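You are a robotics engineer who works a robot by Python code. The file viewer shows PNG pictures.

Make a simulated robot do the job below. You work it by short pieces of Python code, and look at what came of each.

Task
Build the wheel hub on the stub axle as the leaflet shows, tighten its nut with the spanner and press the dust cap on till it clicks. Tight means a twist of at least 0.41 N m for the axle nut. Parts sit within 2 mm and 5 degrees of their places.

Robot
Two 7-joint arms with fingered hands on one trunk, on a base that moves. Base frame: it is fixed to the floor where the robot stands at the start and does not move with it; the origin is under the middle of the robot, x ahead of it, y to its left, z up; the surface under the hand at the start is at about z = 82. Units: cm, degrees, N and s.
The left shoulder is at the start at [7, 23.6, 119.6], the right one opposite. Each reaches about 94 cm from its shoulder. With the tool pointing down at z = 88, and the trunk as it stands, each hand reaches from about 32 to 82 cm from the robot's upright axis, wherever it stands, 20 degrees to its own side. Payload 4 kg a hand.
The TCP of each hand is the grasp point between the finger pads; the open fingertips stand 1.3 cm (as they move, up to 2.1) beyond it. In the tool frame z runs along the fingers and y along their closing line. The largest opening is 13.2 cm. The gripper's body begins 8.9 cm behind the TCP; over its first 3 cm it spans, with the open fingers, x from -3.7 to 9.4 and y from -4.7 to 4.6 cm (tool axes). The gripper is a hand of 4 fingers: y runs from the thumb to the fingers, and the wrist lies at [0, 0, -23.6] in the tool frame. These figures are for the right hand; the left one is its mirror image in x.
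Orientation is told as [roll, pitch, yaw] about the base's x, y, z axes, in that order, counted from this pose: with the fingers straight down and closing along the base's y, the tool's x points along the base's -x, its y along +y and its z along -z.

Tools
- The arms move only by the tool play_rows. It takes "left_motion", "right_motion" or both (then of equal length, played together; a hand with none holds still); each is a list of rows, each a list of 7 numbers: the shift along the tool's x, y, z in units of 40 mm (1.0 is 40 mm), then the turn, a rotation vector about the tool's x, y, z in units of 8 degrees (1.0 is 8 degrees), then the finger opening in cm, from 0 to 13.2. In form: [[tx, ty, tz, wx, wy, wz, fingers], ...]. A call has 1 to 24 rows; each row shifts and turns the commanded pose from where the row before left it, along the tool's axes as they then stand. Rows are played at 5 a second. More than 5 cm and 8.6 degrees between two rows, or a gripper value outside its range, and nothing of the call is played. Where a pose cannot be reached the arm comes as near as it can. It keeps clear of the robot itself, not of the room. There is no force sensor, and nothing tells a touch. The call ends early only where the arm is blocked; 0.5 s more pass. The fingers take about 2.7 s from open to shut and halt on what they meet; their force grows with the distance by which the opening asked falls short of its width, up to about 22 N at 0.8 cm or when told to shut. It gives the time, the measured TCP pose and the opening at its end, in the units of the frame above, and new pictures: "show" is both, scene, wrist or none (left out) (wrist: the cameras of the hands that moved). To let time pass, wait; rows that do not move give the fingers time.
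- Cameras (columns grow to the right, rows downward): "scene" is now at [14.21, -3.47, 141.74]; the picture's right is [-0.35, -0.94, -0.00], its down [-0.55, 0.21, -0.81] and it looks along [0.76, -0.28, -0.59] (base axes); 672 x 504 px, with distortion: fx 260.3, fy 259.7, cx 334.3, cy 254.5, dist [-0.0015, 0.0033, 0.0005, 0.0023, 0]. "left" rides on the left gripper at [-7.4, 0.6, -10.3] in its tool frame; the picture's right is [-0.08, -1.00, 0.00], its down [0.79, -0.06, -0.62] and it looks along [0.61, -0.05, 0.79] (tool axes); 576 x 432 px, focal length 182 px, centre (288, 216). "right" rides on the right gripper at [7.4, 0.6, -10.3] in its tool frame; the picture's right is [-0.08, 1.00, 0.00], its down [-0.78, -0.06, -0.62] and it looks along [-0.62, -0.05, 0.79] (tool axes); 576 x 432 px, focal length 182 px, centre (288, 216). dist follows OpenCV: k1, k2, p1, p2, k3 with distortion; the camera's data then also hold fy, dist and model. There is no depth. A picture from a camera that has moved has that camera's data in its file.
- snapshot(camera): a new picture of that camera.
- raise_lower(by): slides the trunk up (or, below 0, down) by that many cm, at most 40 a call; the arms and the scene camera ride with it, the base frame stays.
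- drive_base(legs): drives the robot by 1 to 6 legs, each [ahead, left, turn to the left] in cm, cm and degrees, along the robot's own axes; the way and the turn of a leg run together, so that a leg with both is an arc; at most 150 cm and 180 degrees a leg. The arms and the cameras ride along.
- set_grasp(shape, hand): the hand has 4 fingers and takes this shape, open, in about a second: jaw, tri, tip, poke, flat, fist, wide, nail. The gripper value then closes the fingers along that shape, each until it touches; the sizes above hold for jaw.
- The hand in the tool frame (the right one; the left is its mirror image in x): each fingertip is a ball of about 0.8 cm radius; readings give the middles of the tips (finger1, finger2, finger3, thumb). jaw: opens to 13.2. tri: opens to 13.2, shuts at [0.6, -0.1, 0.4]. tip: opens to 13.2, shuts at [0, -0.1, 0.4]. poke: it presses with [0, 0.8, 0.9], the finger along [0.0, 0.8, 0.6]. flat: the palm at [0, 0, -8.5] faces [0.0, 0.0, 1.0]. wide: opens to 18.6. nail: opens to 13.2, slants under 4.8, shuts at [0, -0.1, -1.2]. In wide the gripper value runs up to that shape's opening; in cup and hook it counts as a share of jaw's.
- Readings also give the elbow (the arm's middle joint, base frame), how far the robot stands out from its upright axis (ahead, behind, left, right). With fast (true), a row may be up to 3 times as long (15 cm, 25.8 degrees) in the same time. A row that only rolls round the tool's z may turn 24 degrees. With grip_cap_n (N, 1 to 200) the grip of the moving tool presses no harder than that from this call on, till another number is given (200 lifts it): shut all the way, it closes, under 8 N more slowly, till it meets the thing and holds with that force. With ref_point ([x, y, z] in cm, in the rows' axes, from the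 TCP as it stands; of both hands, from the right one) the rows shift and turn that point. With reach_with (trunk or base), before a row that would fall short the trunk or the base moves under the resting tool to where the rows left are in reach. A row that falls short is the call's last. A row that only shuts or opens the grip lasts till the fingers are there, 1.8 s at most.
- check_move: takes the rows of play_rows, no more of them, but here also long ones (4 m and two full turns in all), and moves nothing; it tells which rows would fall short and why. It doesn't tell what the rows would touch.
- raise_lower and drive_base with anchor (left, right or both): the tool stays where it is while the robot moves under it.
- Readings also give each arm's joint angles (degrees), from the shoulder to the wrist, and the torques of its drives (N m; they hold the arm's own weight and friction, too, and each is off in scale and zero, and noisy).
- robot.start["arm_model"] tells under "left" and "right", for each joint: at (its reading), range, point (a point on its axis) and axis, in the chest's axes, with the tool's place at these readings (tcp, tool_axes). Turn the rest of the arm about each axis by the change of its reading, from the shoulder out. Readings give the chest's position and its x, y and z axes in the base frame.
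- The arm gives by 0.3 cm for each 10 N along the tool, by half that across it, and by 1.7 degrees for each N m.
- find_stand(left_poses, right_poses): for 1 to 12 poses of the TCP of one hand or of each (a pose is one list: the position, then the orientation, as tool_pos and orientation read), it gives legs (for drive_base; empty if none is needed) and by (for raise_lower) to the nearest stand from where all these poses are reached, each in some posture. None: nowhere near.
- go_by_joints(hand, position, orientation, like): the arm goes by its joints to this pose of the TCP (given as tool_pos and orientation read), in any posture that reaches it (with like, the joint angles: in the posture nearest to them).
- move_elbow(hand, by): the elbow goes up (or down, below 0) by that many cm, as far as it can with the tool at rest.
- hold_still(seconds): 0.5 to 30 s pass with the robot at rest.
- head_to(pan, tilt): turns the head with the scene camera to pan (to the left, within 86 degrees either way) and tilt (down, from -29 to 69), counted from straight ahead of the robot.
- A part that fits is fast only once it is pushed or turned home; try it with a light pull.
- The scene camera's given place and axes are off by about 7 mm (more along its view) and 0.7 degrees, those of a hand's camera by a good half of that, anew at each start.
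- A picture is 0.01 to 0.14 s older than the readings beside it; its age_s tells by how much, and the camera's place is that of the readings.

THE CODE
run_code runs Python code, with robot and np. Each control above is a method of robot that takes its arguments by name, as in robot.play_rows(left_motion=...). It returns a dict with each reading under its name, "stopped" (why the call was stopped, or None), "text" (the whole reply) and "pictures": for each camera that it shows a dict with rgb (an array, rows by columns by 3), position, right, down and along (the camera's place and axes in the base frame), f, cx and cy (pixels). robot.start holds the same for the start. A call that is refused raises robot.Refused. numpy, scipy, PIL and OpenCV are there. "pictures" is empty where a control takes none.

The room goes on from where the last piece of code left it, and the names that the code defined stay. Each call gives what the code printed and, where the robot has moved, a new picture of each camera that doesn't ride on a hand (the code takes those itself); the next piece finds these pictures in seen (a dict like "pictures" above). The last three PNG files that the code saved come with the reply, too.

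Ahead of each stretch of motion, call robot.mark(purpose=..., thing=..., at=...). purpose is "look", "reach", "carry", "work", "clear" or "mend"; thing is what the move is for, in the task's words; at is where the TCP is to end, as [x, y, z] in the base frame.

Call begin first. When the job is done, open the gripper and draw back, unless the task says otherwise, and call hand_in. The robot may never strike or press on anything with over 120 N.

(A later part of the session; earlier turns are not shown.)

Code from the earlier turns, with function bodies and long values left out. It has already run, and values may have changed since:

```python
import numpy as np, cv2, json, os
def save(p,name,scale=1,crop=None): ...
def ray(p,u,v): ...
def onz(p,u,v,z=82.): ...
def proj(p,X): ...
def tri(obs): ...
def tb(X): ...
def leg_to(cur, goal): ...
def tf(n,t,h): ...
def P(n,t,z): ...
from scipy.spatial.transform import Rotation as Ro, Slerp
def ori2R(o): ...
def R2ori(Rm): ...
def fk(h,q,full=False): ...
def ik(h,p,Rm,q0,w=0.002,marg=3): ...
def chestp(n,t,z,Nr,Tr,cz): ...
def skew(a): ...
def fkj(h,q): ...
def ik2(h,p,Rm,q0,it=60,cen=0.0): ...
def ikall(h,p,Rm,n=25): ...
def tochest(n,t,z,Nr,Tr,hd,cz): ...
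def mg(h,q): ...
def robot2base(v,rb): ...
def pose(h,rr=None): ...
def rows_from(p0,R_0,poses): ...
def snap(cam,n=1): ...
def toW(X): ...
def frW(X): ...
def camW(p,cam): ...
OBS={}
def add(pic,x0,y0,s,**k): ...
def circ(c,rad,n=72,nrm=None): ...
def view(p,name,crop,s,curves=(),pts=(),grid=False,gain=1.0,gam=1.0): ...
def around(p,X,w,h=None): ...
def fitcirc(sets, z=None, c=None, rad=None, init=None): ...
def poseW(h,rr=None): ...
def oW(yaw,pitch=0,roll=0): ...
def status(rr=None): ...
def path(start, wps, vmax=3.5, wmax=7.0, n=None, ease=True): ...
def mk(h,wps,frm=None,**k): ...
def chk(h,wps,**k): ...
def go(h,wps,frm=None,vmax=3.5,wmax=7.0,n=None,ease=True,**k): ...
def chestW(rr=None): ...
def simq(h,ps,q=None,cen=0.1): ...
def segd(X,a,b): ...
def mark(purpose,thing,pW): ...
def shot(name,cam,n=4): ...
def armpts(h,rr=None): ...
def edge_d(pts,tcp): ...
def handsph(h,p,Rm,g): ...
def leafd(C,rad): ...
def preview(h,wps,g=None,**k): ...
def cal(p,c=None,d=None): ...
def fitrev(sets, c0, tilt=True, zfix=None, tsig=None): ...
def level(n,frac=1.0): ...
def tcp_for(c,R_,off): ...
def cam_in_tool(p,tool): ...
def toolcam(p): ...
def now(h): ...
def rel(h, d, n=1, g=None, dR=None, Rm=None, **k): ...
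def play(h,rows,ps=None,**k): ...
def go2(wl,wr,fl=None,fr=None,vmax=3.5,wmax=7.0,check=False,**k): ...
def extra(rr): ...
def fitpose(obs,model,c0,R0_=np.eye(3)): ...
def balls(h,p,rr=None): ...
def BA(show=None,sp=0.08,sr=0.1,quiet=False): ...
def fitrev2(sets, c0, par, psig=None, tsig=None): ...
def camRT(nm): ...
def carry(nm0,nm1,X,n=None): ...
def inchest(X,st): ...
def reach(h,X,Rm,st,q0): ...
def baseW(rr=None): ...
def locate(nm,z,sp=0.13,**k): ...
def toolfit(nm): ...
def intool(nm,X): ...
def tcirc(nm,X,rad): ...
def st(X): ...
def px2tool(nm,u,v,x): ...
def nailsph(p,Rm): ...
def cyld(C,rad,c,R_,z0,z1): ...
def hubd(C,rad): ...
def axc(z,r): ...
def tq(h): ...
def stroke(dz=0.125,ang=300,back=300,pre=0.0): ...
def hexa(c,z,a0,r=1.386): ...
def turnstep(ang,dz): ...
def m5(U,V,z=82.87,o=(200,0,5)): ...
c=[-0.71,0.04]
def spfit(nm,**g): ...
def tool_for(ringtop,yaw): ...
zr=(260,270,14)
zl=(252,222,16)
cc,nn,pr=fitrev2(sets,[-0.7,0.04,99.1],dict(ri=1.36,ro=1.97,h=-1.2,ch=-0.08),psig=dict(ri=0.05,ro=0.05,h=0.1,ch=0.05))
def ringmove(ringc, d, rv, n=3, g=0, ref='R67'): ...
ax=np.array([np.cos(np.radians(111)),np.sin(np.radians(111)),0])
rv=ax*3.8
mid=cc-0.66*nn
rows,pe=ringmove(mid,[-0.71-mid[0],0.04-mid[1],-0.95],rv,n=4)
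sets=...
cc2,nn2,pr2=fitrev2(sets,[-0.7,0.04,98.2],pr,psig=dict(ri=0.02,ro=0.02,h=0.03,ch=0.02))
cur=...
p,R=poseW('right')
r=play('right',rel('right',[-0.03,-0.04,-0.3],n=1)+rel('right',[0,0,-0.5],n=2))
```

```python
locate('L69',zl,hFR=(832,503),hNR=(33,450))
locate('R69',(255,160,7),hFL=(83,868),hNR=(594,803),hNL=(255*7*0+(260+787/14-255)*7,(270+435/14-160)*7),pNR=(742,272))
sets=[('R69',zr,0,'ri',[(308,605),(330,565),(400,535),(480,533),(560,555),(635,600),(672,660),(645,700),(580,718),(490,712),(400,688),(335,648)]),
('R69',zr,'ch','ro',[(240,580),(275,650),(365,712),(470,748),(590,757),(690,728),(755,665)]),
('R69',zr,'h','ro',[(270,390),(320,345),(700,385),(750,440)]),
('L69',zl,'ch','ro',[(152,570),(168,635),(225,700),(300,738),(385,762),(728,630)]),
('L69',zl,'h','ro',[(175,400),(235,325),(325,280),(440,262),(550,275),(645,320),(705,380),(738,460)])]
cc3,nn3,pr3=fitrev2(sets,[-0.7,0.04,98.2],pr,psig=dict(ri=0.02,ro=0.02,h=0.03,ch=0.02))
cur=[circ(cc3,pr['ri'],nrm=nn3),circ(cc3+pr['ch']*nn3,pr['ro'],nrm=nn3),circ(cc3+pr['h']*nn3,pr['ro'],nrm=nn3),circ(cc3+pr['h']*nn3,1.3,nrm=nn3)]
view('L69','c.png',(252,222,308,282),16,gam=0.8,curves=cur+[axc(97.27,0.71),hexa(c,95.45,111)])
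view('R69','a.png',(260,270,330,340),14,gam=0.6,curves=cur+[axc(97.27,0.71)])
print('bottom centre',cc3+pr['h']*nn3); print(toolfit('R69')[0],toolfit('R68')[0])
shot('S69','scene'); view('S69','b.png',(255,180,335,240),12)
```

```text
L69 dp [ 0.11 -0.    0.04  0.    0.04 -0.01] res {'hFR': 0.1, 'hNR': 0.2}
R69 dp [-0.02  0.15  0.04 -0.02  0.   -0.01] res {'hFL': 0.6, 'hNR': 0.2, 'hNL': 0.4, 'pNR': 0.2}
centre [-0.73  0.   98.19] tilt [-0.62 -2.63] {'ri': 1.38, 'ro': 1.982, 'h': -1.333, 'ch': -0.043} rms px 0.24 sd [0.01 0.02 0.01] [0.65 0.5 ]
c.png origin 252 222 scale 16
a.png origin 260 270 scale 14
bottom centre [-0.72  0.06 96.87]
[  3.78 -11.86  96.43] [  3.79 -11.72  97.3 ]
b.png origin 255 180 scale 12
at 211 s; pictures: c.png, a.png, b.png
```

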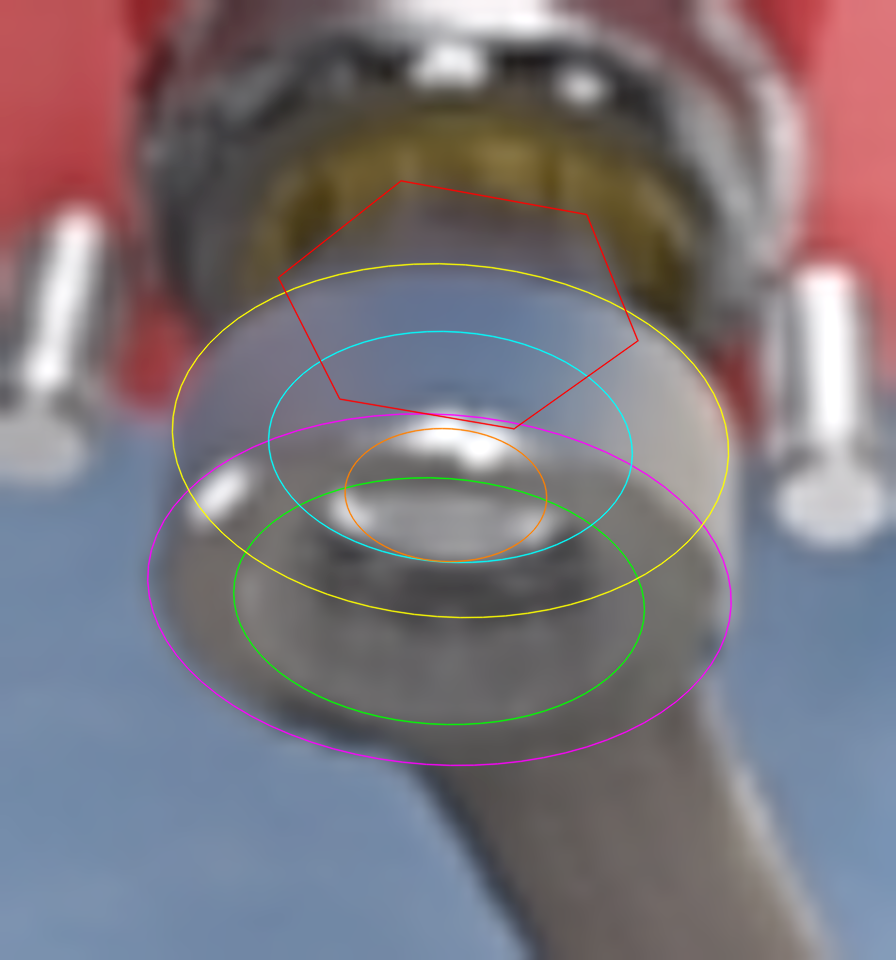

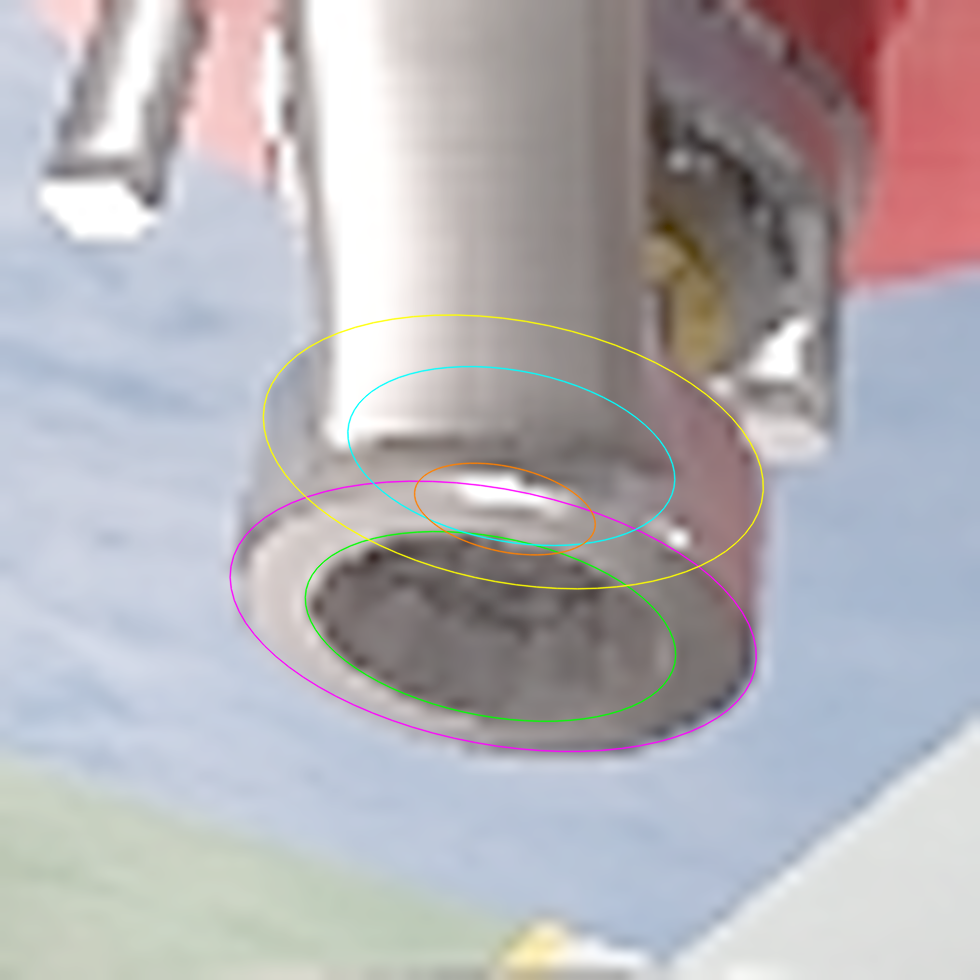

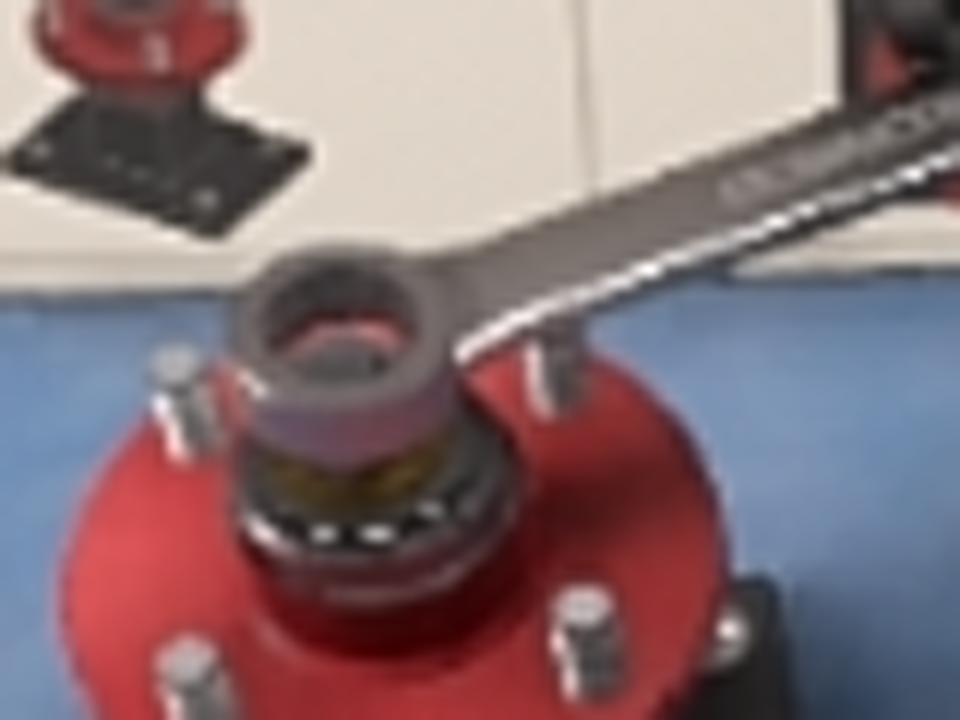

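```python
pf,Rf=toolfit('R69')
cb=cc3+pr['h']*nn3
lat=np.array([ax[1],-ax[0],0.]);Z=np.array([0,0,1.])
def rot(v,deg): return Ro.from_rotvec(np.radians(deg)*np.array(v,float)).as_matrix()
def sppose(pf,Rf,cb,d,psi,phi,th,lat=lat):
    # spanner: shift d, yaw psi about ring, raise handle phi; hand pitched th (ring down) about the pinch
    G0=pf+Rf@np.array([0,-0.2,-0.55])
    A=rot(Z,psi)@rot(-lat,phi)
    G=cb+np.array(d)+A@(G0-cb)
    Rt=A@rot(-lat,th)@Rf
    return G-Rt@np.array([0,-0.2,-0.55]),Rt
seq=[(0.0,1.2,0.6,(0.02,0)),(1.5,2.2,1.2,(0.04,0)),(3.0,2.6,1.8,(0.04,0)),(4.0,2.6,2.4,(0.04,0))]
poses=[sppose(pf,Rf,cb,[d[0],d[1],0],psi,phi,th)+(0,) for psi,phi,th,d in seq]
for q in poses: print(np.round(q[0],2),R2ori(q[1]))
mark('work','spanner',poses[-1][0])
r=play('right',rows_from(pf,Rf,poses))
status();print(r['right_fingertips'],tq('right'))
shot('R70','right');shot('L70','left')
view('R70','a.png',(260,270,330,340),14,gam=0.8)
view('L70','c.png',(252,222,308,282),16,gam=0.8)
view('R70','b.png',(255,160,385,300),7,gam=0.8)
```

```text
[  3.8  -11.87  96.7 ] [-10.61   1.98 111.01]
[  4.14 -11.75  96.92] [-10.61   3.58 112.51]
[  4.45 -11.63  97.01] [-10.61   4.58 114.01]
[  4.65 -11.54  97.01] [-10.61   5.18 115.01]
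left [ -0.46   8.85 100.54] [ 0.3 -0.2 90. ] gap 4.41 q [128.8, 23.1, -120.8, 105.0, -67.8, 30.6, -12.1] elbow [-18.13  31.4  138.86]
right [  4.6  -11.54  96.96] [-10.3   5.  114.7] gap 1.53 q [120.5, 20.0, -116.0, 102.7, -67.7, 13.1, -33.7] elbow [-14.85 -35.65 135.42]
base [-51.93  -3.37] 0.2 chest z 119.38 t 212.6 stopped None
[[2.32, 7.83, 0.44], [-0.02, 1.59, -1.0], [-2.3, 7.8, 0.34], [-0.05, -1.93, -1.26]] [18.59 -0.03 10.29 -5.96 -0.07 -0.42  0.09]
a.png origin 260 270 scale 14
c.png origin 252 222 scale 16
b.png origin 255 160 scale 7
at 213 s; pictures: scene, a.png, c.png, b.png
```

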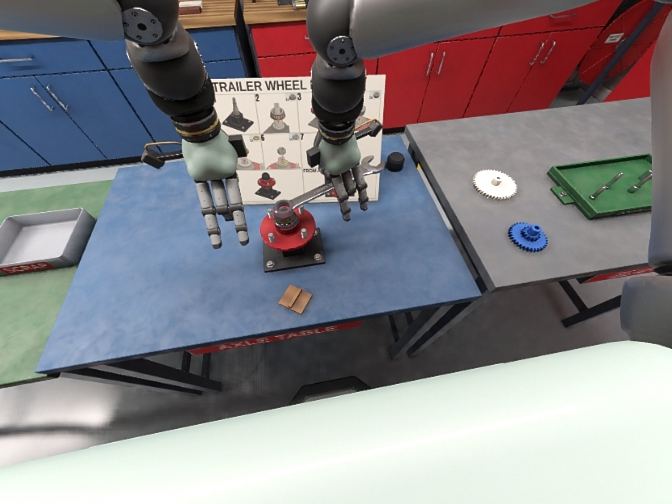

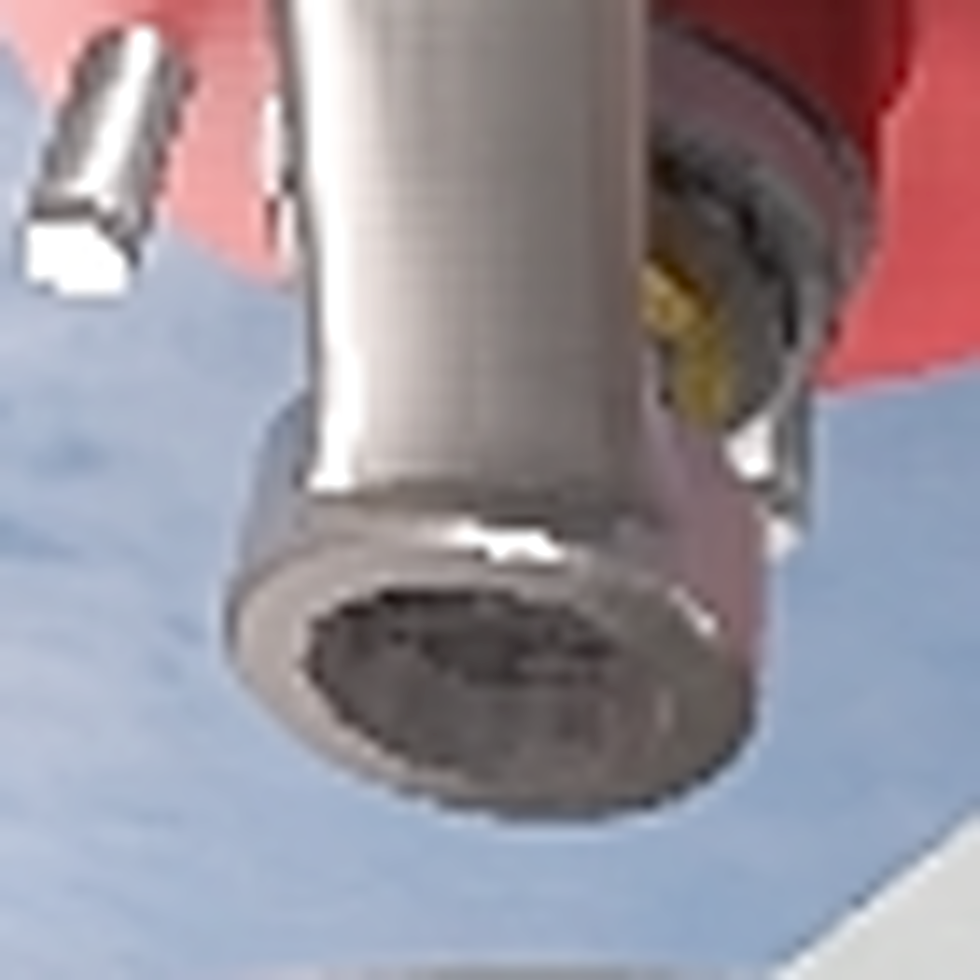

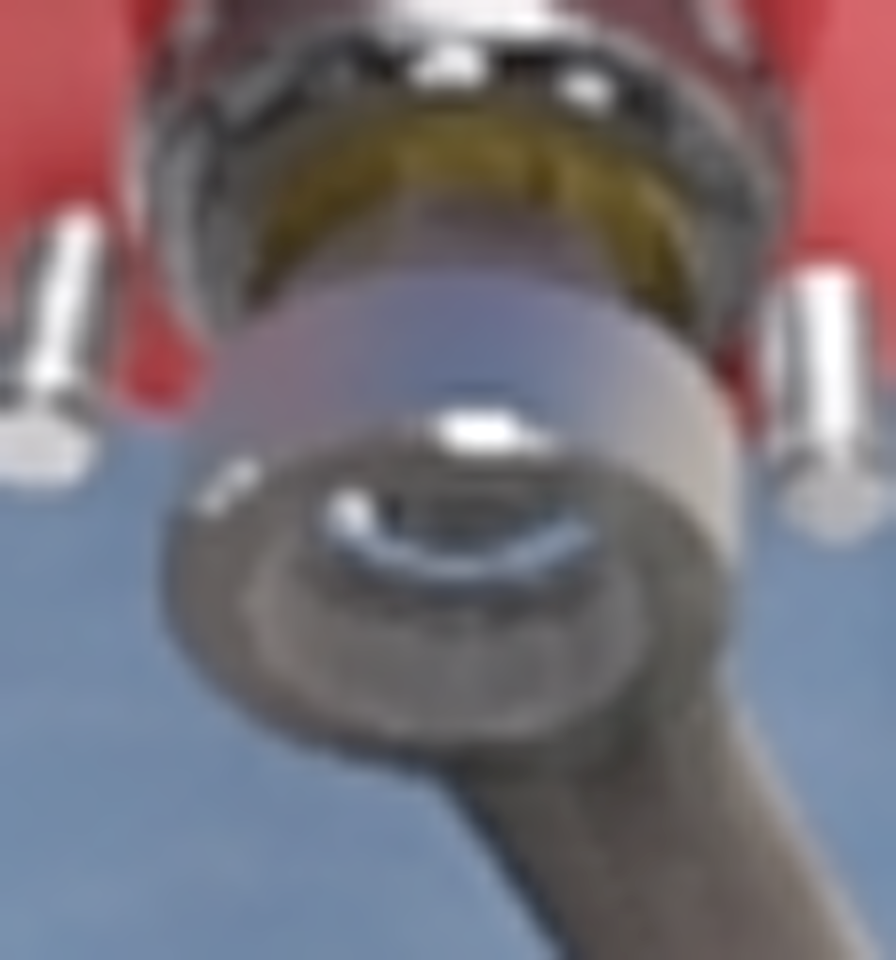

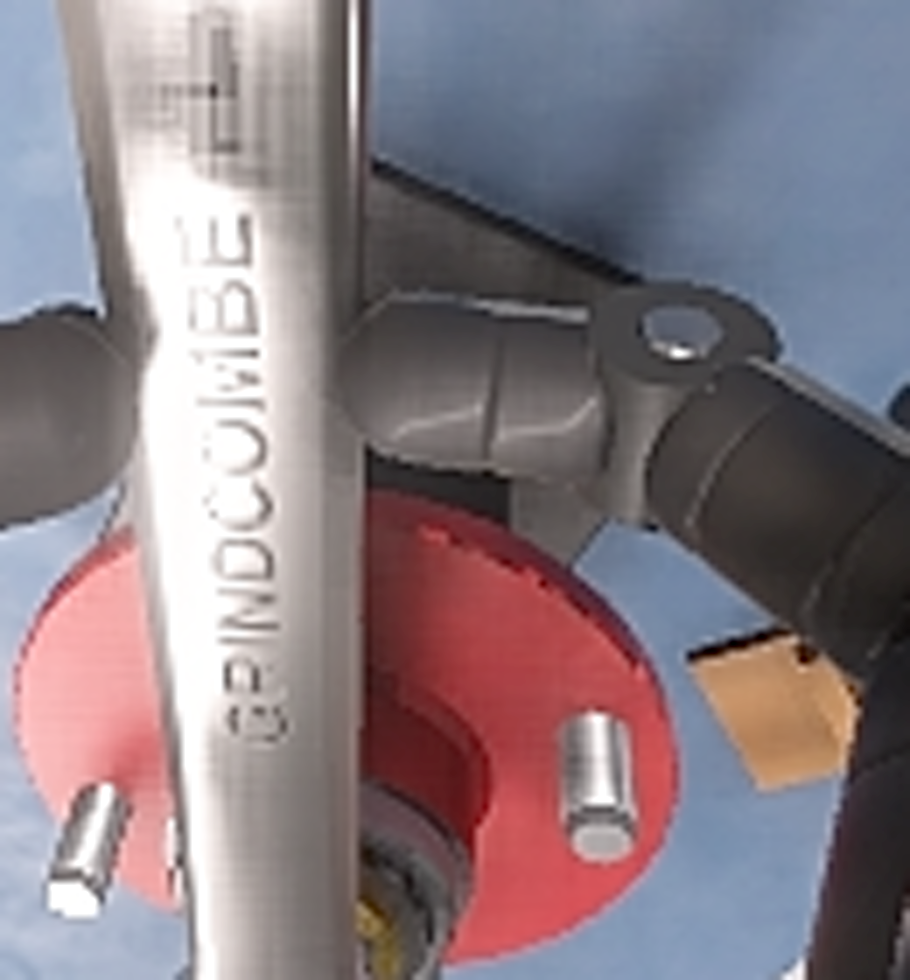

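```python
locate('L70',zl,hFR=(836,503),hNR=(38,450))
locate('R70',(255,160,7),hFL=(74,897),hNR=(600,840),wR=(688,658),wF=(757,790))
sets=[('R70',zr,0,'ri',[(302,660),(325,620),(395,590),(475,588),(555,610),(632,655),(670,720),(642,765),(575,785),(485,778),(395,750),(330,705)]),
('R70',zr,'ch','ro',[(226,630),(262,705),(355,775),(460,815),(585,826),(690,795),(755,730)]),
('R70',zr,'h','ro',[(258,440),(305,398),(705,440),(755,500)]),
('L70',zl,0,'ri',[(245,610),(280,680),(350,725),(450,745),(550,730),(625,685),(650,625)]),
('L70',zl,'ch','ro',[(160,570),(175,635),(235,710),(310,752),(400,780),(733,630)]),
('L70',zl,'h','ro',[(190,400),(250,320),(340,278),(450,262),(560,275),(655,322),(715,380),(745,460)])]
cc4,nn4,pr4=fitrev2(sets,[-0.7,0.04,98.2],pr,psig=dict(ri=0.02,ro=0.02,h=0.03,ch=0.02))
cur=[circ(cc4,pr['ri'],nrm=nn4),circ(cc4+pr['ch']*nn4,pr['ro'],nrm=nn4),circ(cc4+pr['h']*nn4,pr['ro'],nrm=nn4),circ(cc4+pr['h']*nn4,1.3,nrm=nn4)]
view('L70','c.png',(252,222,308,282),16,gam=0.8,curves=cur+[axc(97.27,0.71),hexa(c,96.74,111)])
print('bottom centre',cc4+pr['h']*nn4); print(toolfit('R70')[0])
shot('S70','scene'); view('S70','b.png',(255,180,335,240),12,curves=cur)
view('L55','a.png',(255,285,300,320),20,gam=0.8,curves=[hexa(c,95.44,111),circ(np.array([-0.71,0.04,96.74]),1.18),circ(np.array([-0.71,0.04,96.74]),0.8)])
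```

```text
L70 dp [ 0.08 -0.01  0.04  0.01  0.03 -0.  ] res {'hFR': 0.1, 'hNR': 0.2}
R70 dp [-0.09 -0.07 -0.28  0.23 -0.03 -0.29] res {'hFL': 0.6, 'hNR': 0.7, 'wR': 35.6, 'wF': 19.0}
centre [-0.7  -0.02 98.24] tilt [-1.48  0.53] {'ri': 1.387, 'ro': 1.989, 'h': -1.358, 'ch': -0.046} rms px 0.25 sd [0.01 0.02 0.01] [0.64 0.49]
c.png origin 252 222 scale 16
bottom centre [-0.67 -0.03 96.91]
[  4.71 -11.72  97.23]
b.png origin 255 180 scale 12
a.png origin 255 285 scale 20
at 213 s; pictures: c.png, b.png, a.png
```

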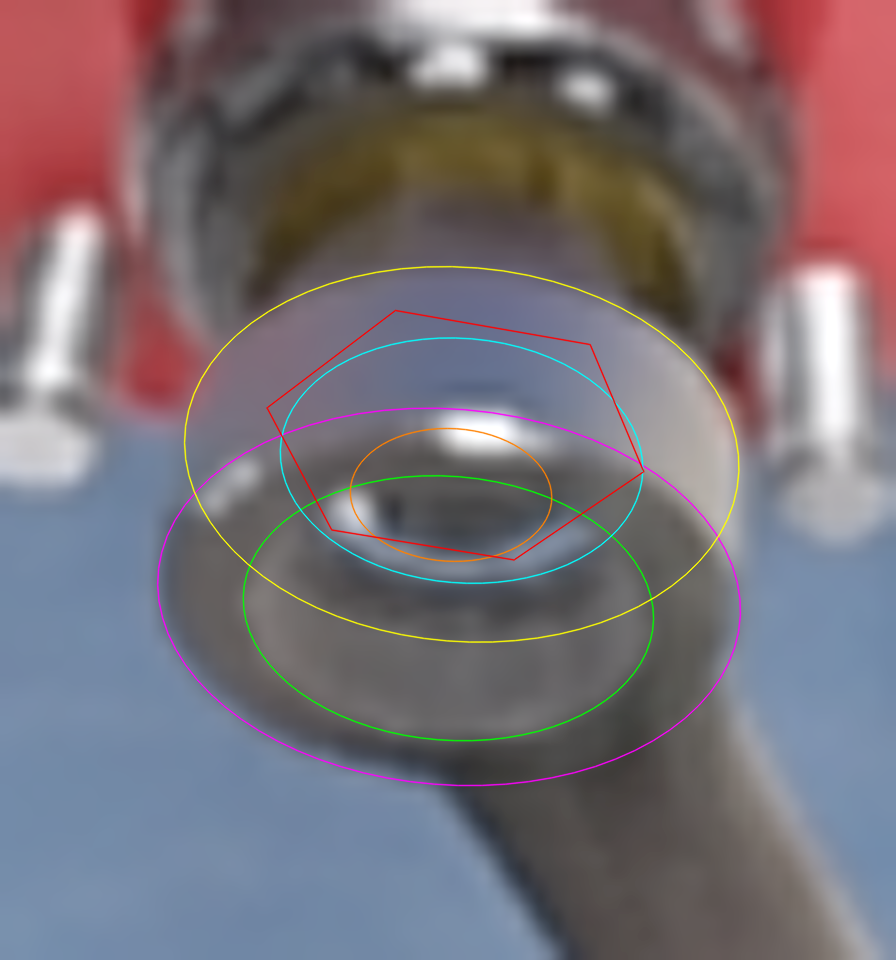

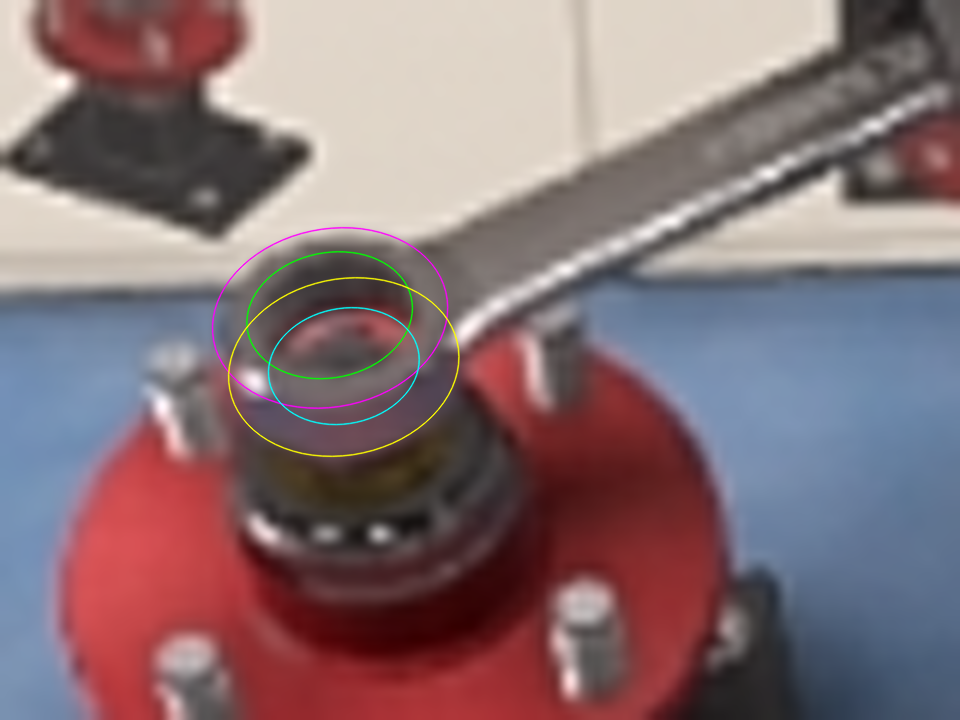

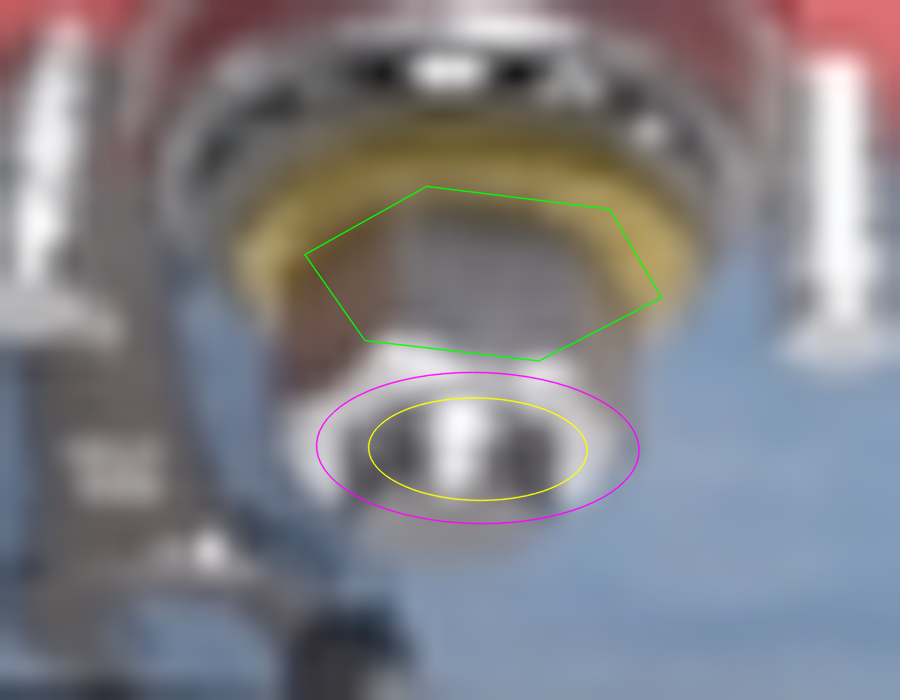

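```python
for k in ['wR','wF']: OBS.pop(('R70',k),None)
locate('R70',(255,160,7),hFL=(74,897),hNR=(600,840))
cc4,nn4,pr4=fitrev2(sets,[-0.7,0.04,98.2],pr,psig=dict(ri=0.02,ro=0.02,h=0.03,ch=0.02))
pf,Rf=toolfit('R70');cb=cc4+pr['h']*nn4;print(cb,pf)
ax5=rot(Z,3.7)@ax; lat5=np.array([ax5[1],-ax5[0],0])
off=np.array([-0.70,0.04,cb[2]])-cb
seq=[(-1.0,1.5,0.0,0.1,0.05),(-2.2,3.2,0.0,0.2,0.08),(-3.4,4.8,0.3,0.27,0.05),(-4.0,5.8,0.8,0.28,0.0),(-4.0,5.8,1.5,0.28,0.0)]
poses=[sppose(pf,Rf,cb,off*min(1,(i+1)/3)+ax*s+Z*dz,psi,phi,th,lat5)+(0,) for i,(psi,phi,th,s,dz) in enumerate(seq)]
for q in poses: print(np.round(q[0],2),R2ori(q[1]))
mark('work','spanner',poses[-1][0])
r=play('right',rows_from(pf,Rf,poses))
status();print(r['right_fingertips'],tq('right'))
shot('R71','right');shot('L71','left')
view('R71','a.png',(260,270,330,340),14,gam=0.8)
view('L71','c.png',(252,222,308,282),16,gam=0.8)
view('R71','b.png',(255,160,385,300),7,gam=0.8)
```

```text
R70 dp [-0.03 -0.02 -0.04 -0.01 -0.02 -0.01] res {'hFL': 0.2, 'hNR': 0.2}
centre [-0.71  0.   98.25] tilt [-1.31  0.7 ] {'ri': 1.384, 'ro': 1.982, 'h': -1.351, 'ch': -0.046} rms px 0.27 sd [0.01 0.02 0.01] [0.63 0.49]
[-0.68 -0.02 96.92] [  4.6  -11.53  97.08]
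[  4.35 -11.5   97.46] [-10.25   6.56 113.73]
[  4.05 -11.47  97.86] [-10.24   8.26 112.53]
[  3.76 -11.46  98.19] [-10.24  10.16 111.33]
[  3.63 -11.49  98.36] [-10.24  11.66 110.73]
[  3.63 -11.49  98.36] [-10.24  12.36 110.73]
left [ -0.43   8.88 100.54] [ 0.3 -0.2 90. ] gap 4.41 q [128.7, 23.1, -120.8, 105.0, -67.7, 30.5, -12.1] elbow [-17.95  31.53 138.5 ]
right [  3.59 -11.42  98.22] [-10.2  12.6 111.1] gap 1.53 q [125.1, 13.0, -118.9, 104.0, -70.2, 13.8, -25.6] elbow [-15.41 -31.77 137.9 ]
base [-51.93  -3.37] 0.2 chest z 119.34 t 214.0 stopped None
[[2.32, 7.83, 0.44], [-0.02, 1.59, -1.0], [-2.3, 7.8, 0.34], [-0.05, -1.93, -1.26]] [17.96  1.12  8.58 -5.75 -0.45 -0.37  0.08]
a.png origin 260 270 scale 14
c.png origin 252 222 scale 16
b.png origin 255 160 scale 7
at 214 s; pictures: scene, a.png, c.png, b.png
```

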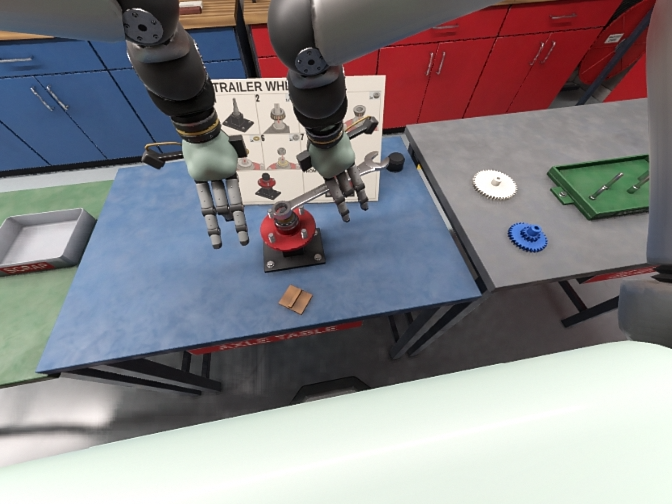

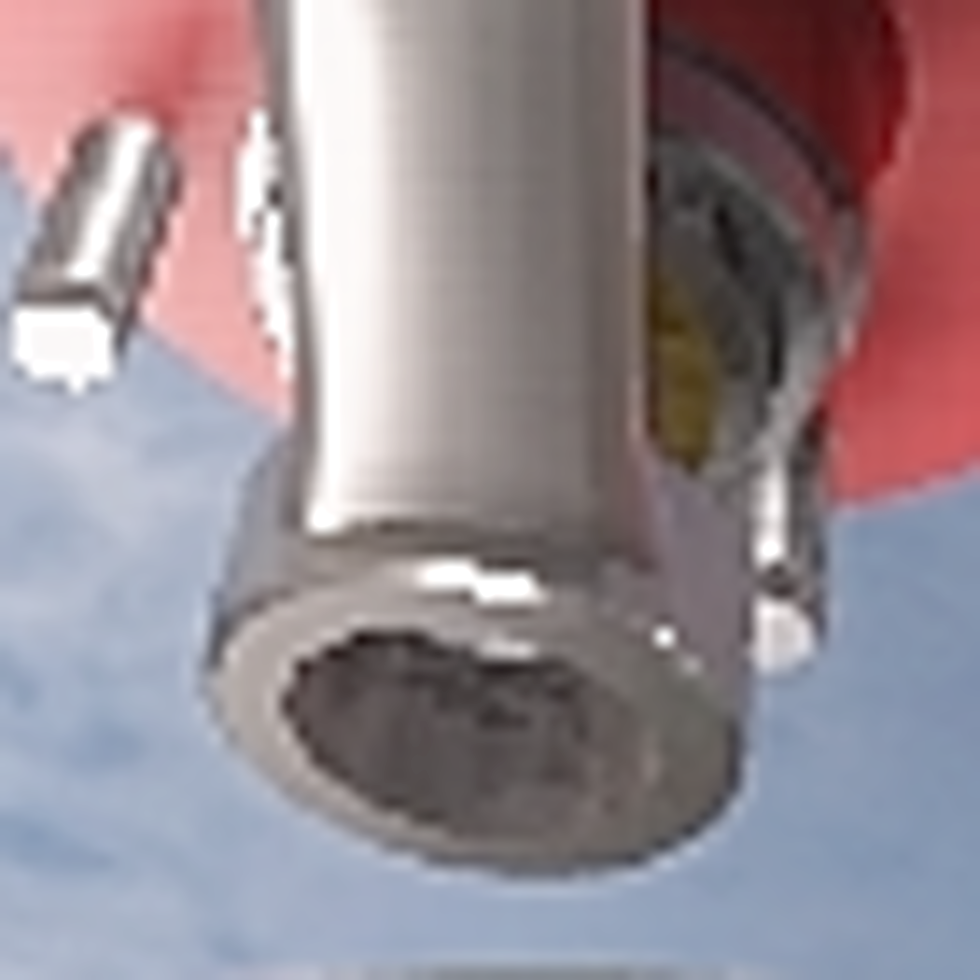

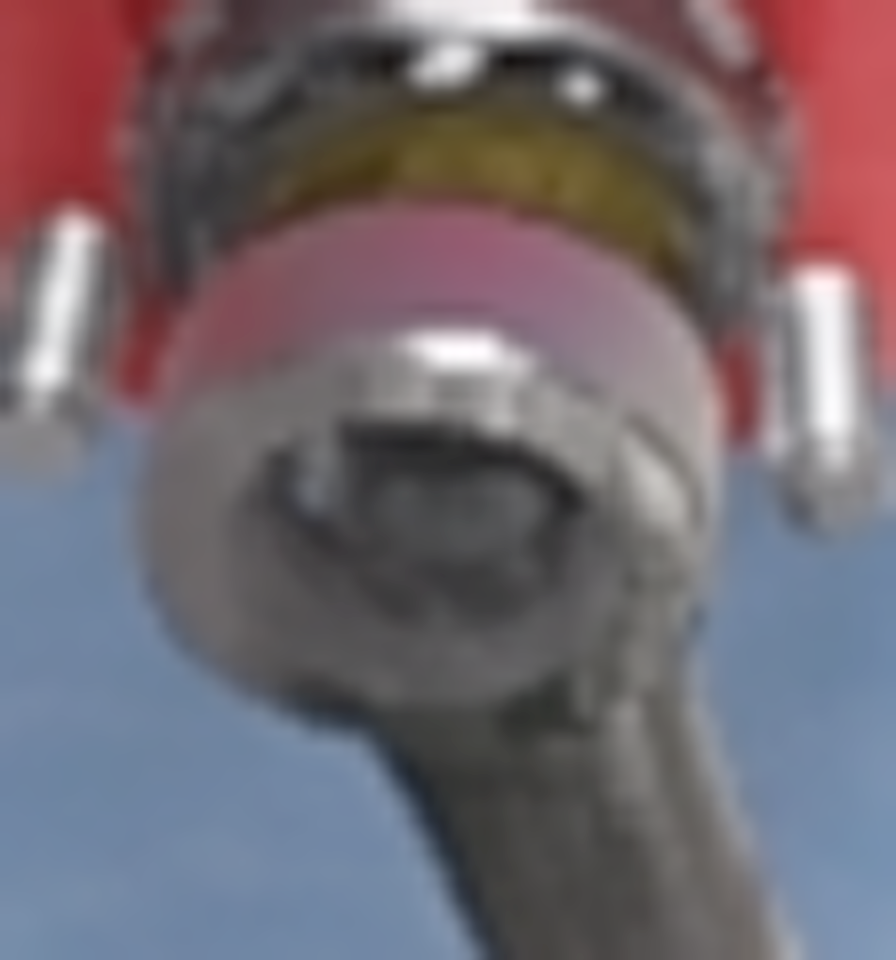

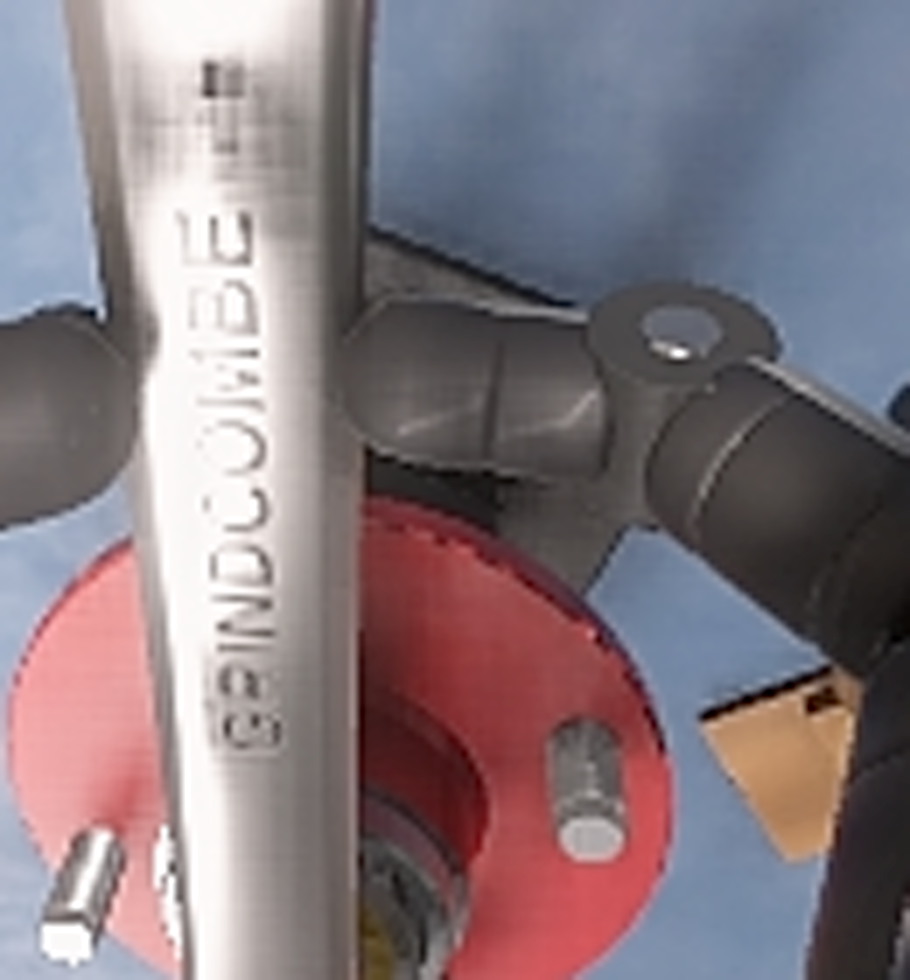

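```python
locate('L71',zl,hFR=(832,503),hNR=(35,450))
locate('R71',(255,160,7),hFL=(67,940),hNR=(591,838))
sets=[('R71',zr,0,'ri',[(280,700),(303,660),(373,628),(455,640),(540,658),(612,700),(655,770),(625,818),(555,838),(465,830),(375,798),(308,750)]),
('R71',zr,'ch','ro',[(203,675),(238,750),(335,825),(440,868),(570,882),(675,850),(742,780)]),
('R71',zr,'h','ro',[(240,480),(290,430),(690,480),(745,550)]),
('L71',zl,'ch','ro',[(135,520),(152,595),(210,670),(290,715),(370,738),(708,590)]),
('L71',zl,'h','ro',[(168,340),(230,255),(320,205),(430,188),(540,205),(635,255),(695,320),(722,400)])]
cc5,nn5,pr5=fitrev2(sets,[-0.7,0.04,98.2],pr,psig=dict(ri=0.02,ro=0.02,h=0.03,ch=0.02))
cb=cc5+pr['h']*nn5;print(cb,'along',(cb-[-0.70,0.04,0])@ax,'lat',(cb-[-0.70,0.04,0])@lat,'tilt along',np.degrees(nn5@ax),'lat',np.degrees(nn5@lat));print(toolfit('R71')[0])
cur=[circ(cc5,pr['ri'],nrm=nn5),circ(cc5+pr['ch']*nn5,pr['ro'],nrm=nn5),circ(cc5+pr['h']*nn5,pr['ro'],nrm=nn5),circ(cc5+pr['h']*nn5,1.3,nrm=nn5)]
view('L71','c.png',(252,222,308,282),16,gam=0.7,curves=cur+[axc(97.27,0.71),hexa(c,96.74,111)])
```

```text
L71 dp [ 0.09 -0.    0.03  0.    0.03 -0.01] res {'hFR': 0.1, 'hNR': 0.1}
R71 dp [-0.07  0.    0.06 -0.01 -0.03 -0.02] res {'hFL': 0.2, 'hNR': 0.2}
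centre [-0.88  0.53 98.1 ] tilt [-2.33  6.38] {'ri': 1.375, 'ro': 1.989, 'h': -1.349, 'ch': -0.042} rms px 0.24 sd [0.01 0.02 0.01] [0.67 0.54]
[-0.82  0.38 96.79] along 0.36323919086829104 lat 0.005764906347353023 tilt along 6.7434907344002815 lat 0.10982815229384645
[  3.65 -11.52  98.32]
c.png origin 252 222 scale 16
at 214 s; pictures: c.png
```

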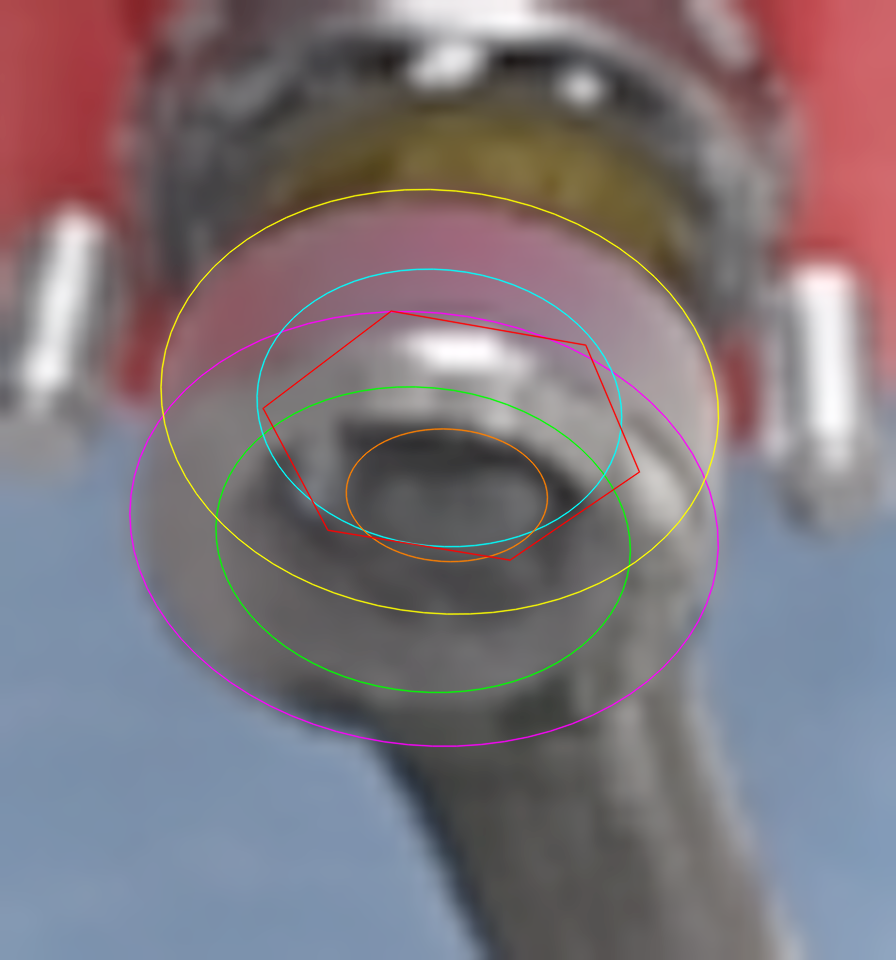

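```python
pf,Rf=toolfit('R71')
seq=[(0,0,0.2,-0.17,0.0),(0,-0.3,0.5,-0.33,-0.02),(0,-0.6,0.9,-0.47,-0.05)]
poses=[sppose(pf,Rf,cb,ax*s+Z*dz,psi,phi,th,lat)+(0,) for i,(psi,phi,th,s,dz) in enumerate(seq)]
mark('work','spanner',poses[-1][0])
r=play('right',rows_from(pf,Rf,poses))
status();print(r['right_fingertips'],tq('right'))
shot('R72','right');shot('L72','left')
view('R72','a.png',(260,270,330,340),14,gam=0.8)
view('L72','c.png',(252,222,308,282),16,gam=0.8)
view('R72','b.png',(255,160,385,300),7,gam=0.8)
```

```text
left [ -0.55   8.99 100.5 ] [ 0.3 -0.2 90. ] gap 4.41 q [128.7, 23.1, -120.8, 105.0, -67.7, 30.5, -12.0] elbow [-17.95  31.53 138.5 ]
right [  3.78 -11.83  98.14] [-10.1  12.5 111.2] gap 1.53 q [125.0, 13.6, -119.1, 104.2, -70.0, 13.5, -26.0] elbow [-15.61 -31.91 138.09]
base [-51.92  -3.36] 0.2 chest z 119.36 t 214.9 stopped None
[[2.32, 7.83, 0.44], [-0.02, 1.59, -1.0], [-2.3, 7.8, 0.34], [-0.05, -1.93, -1.26]] [18.81  2.26  6.65 -6.62 -1.56 -0.77  0.03]
a.png origin 260 270 scale 14
c.png origin 252 222 scale 16
b.png origin 255 160 scale 7
at 215 s; pictures: scene, a.png, c.png, b.png
```

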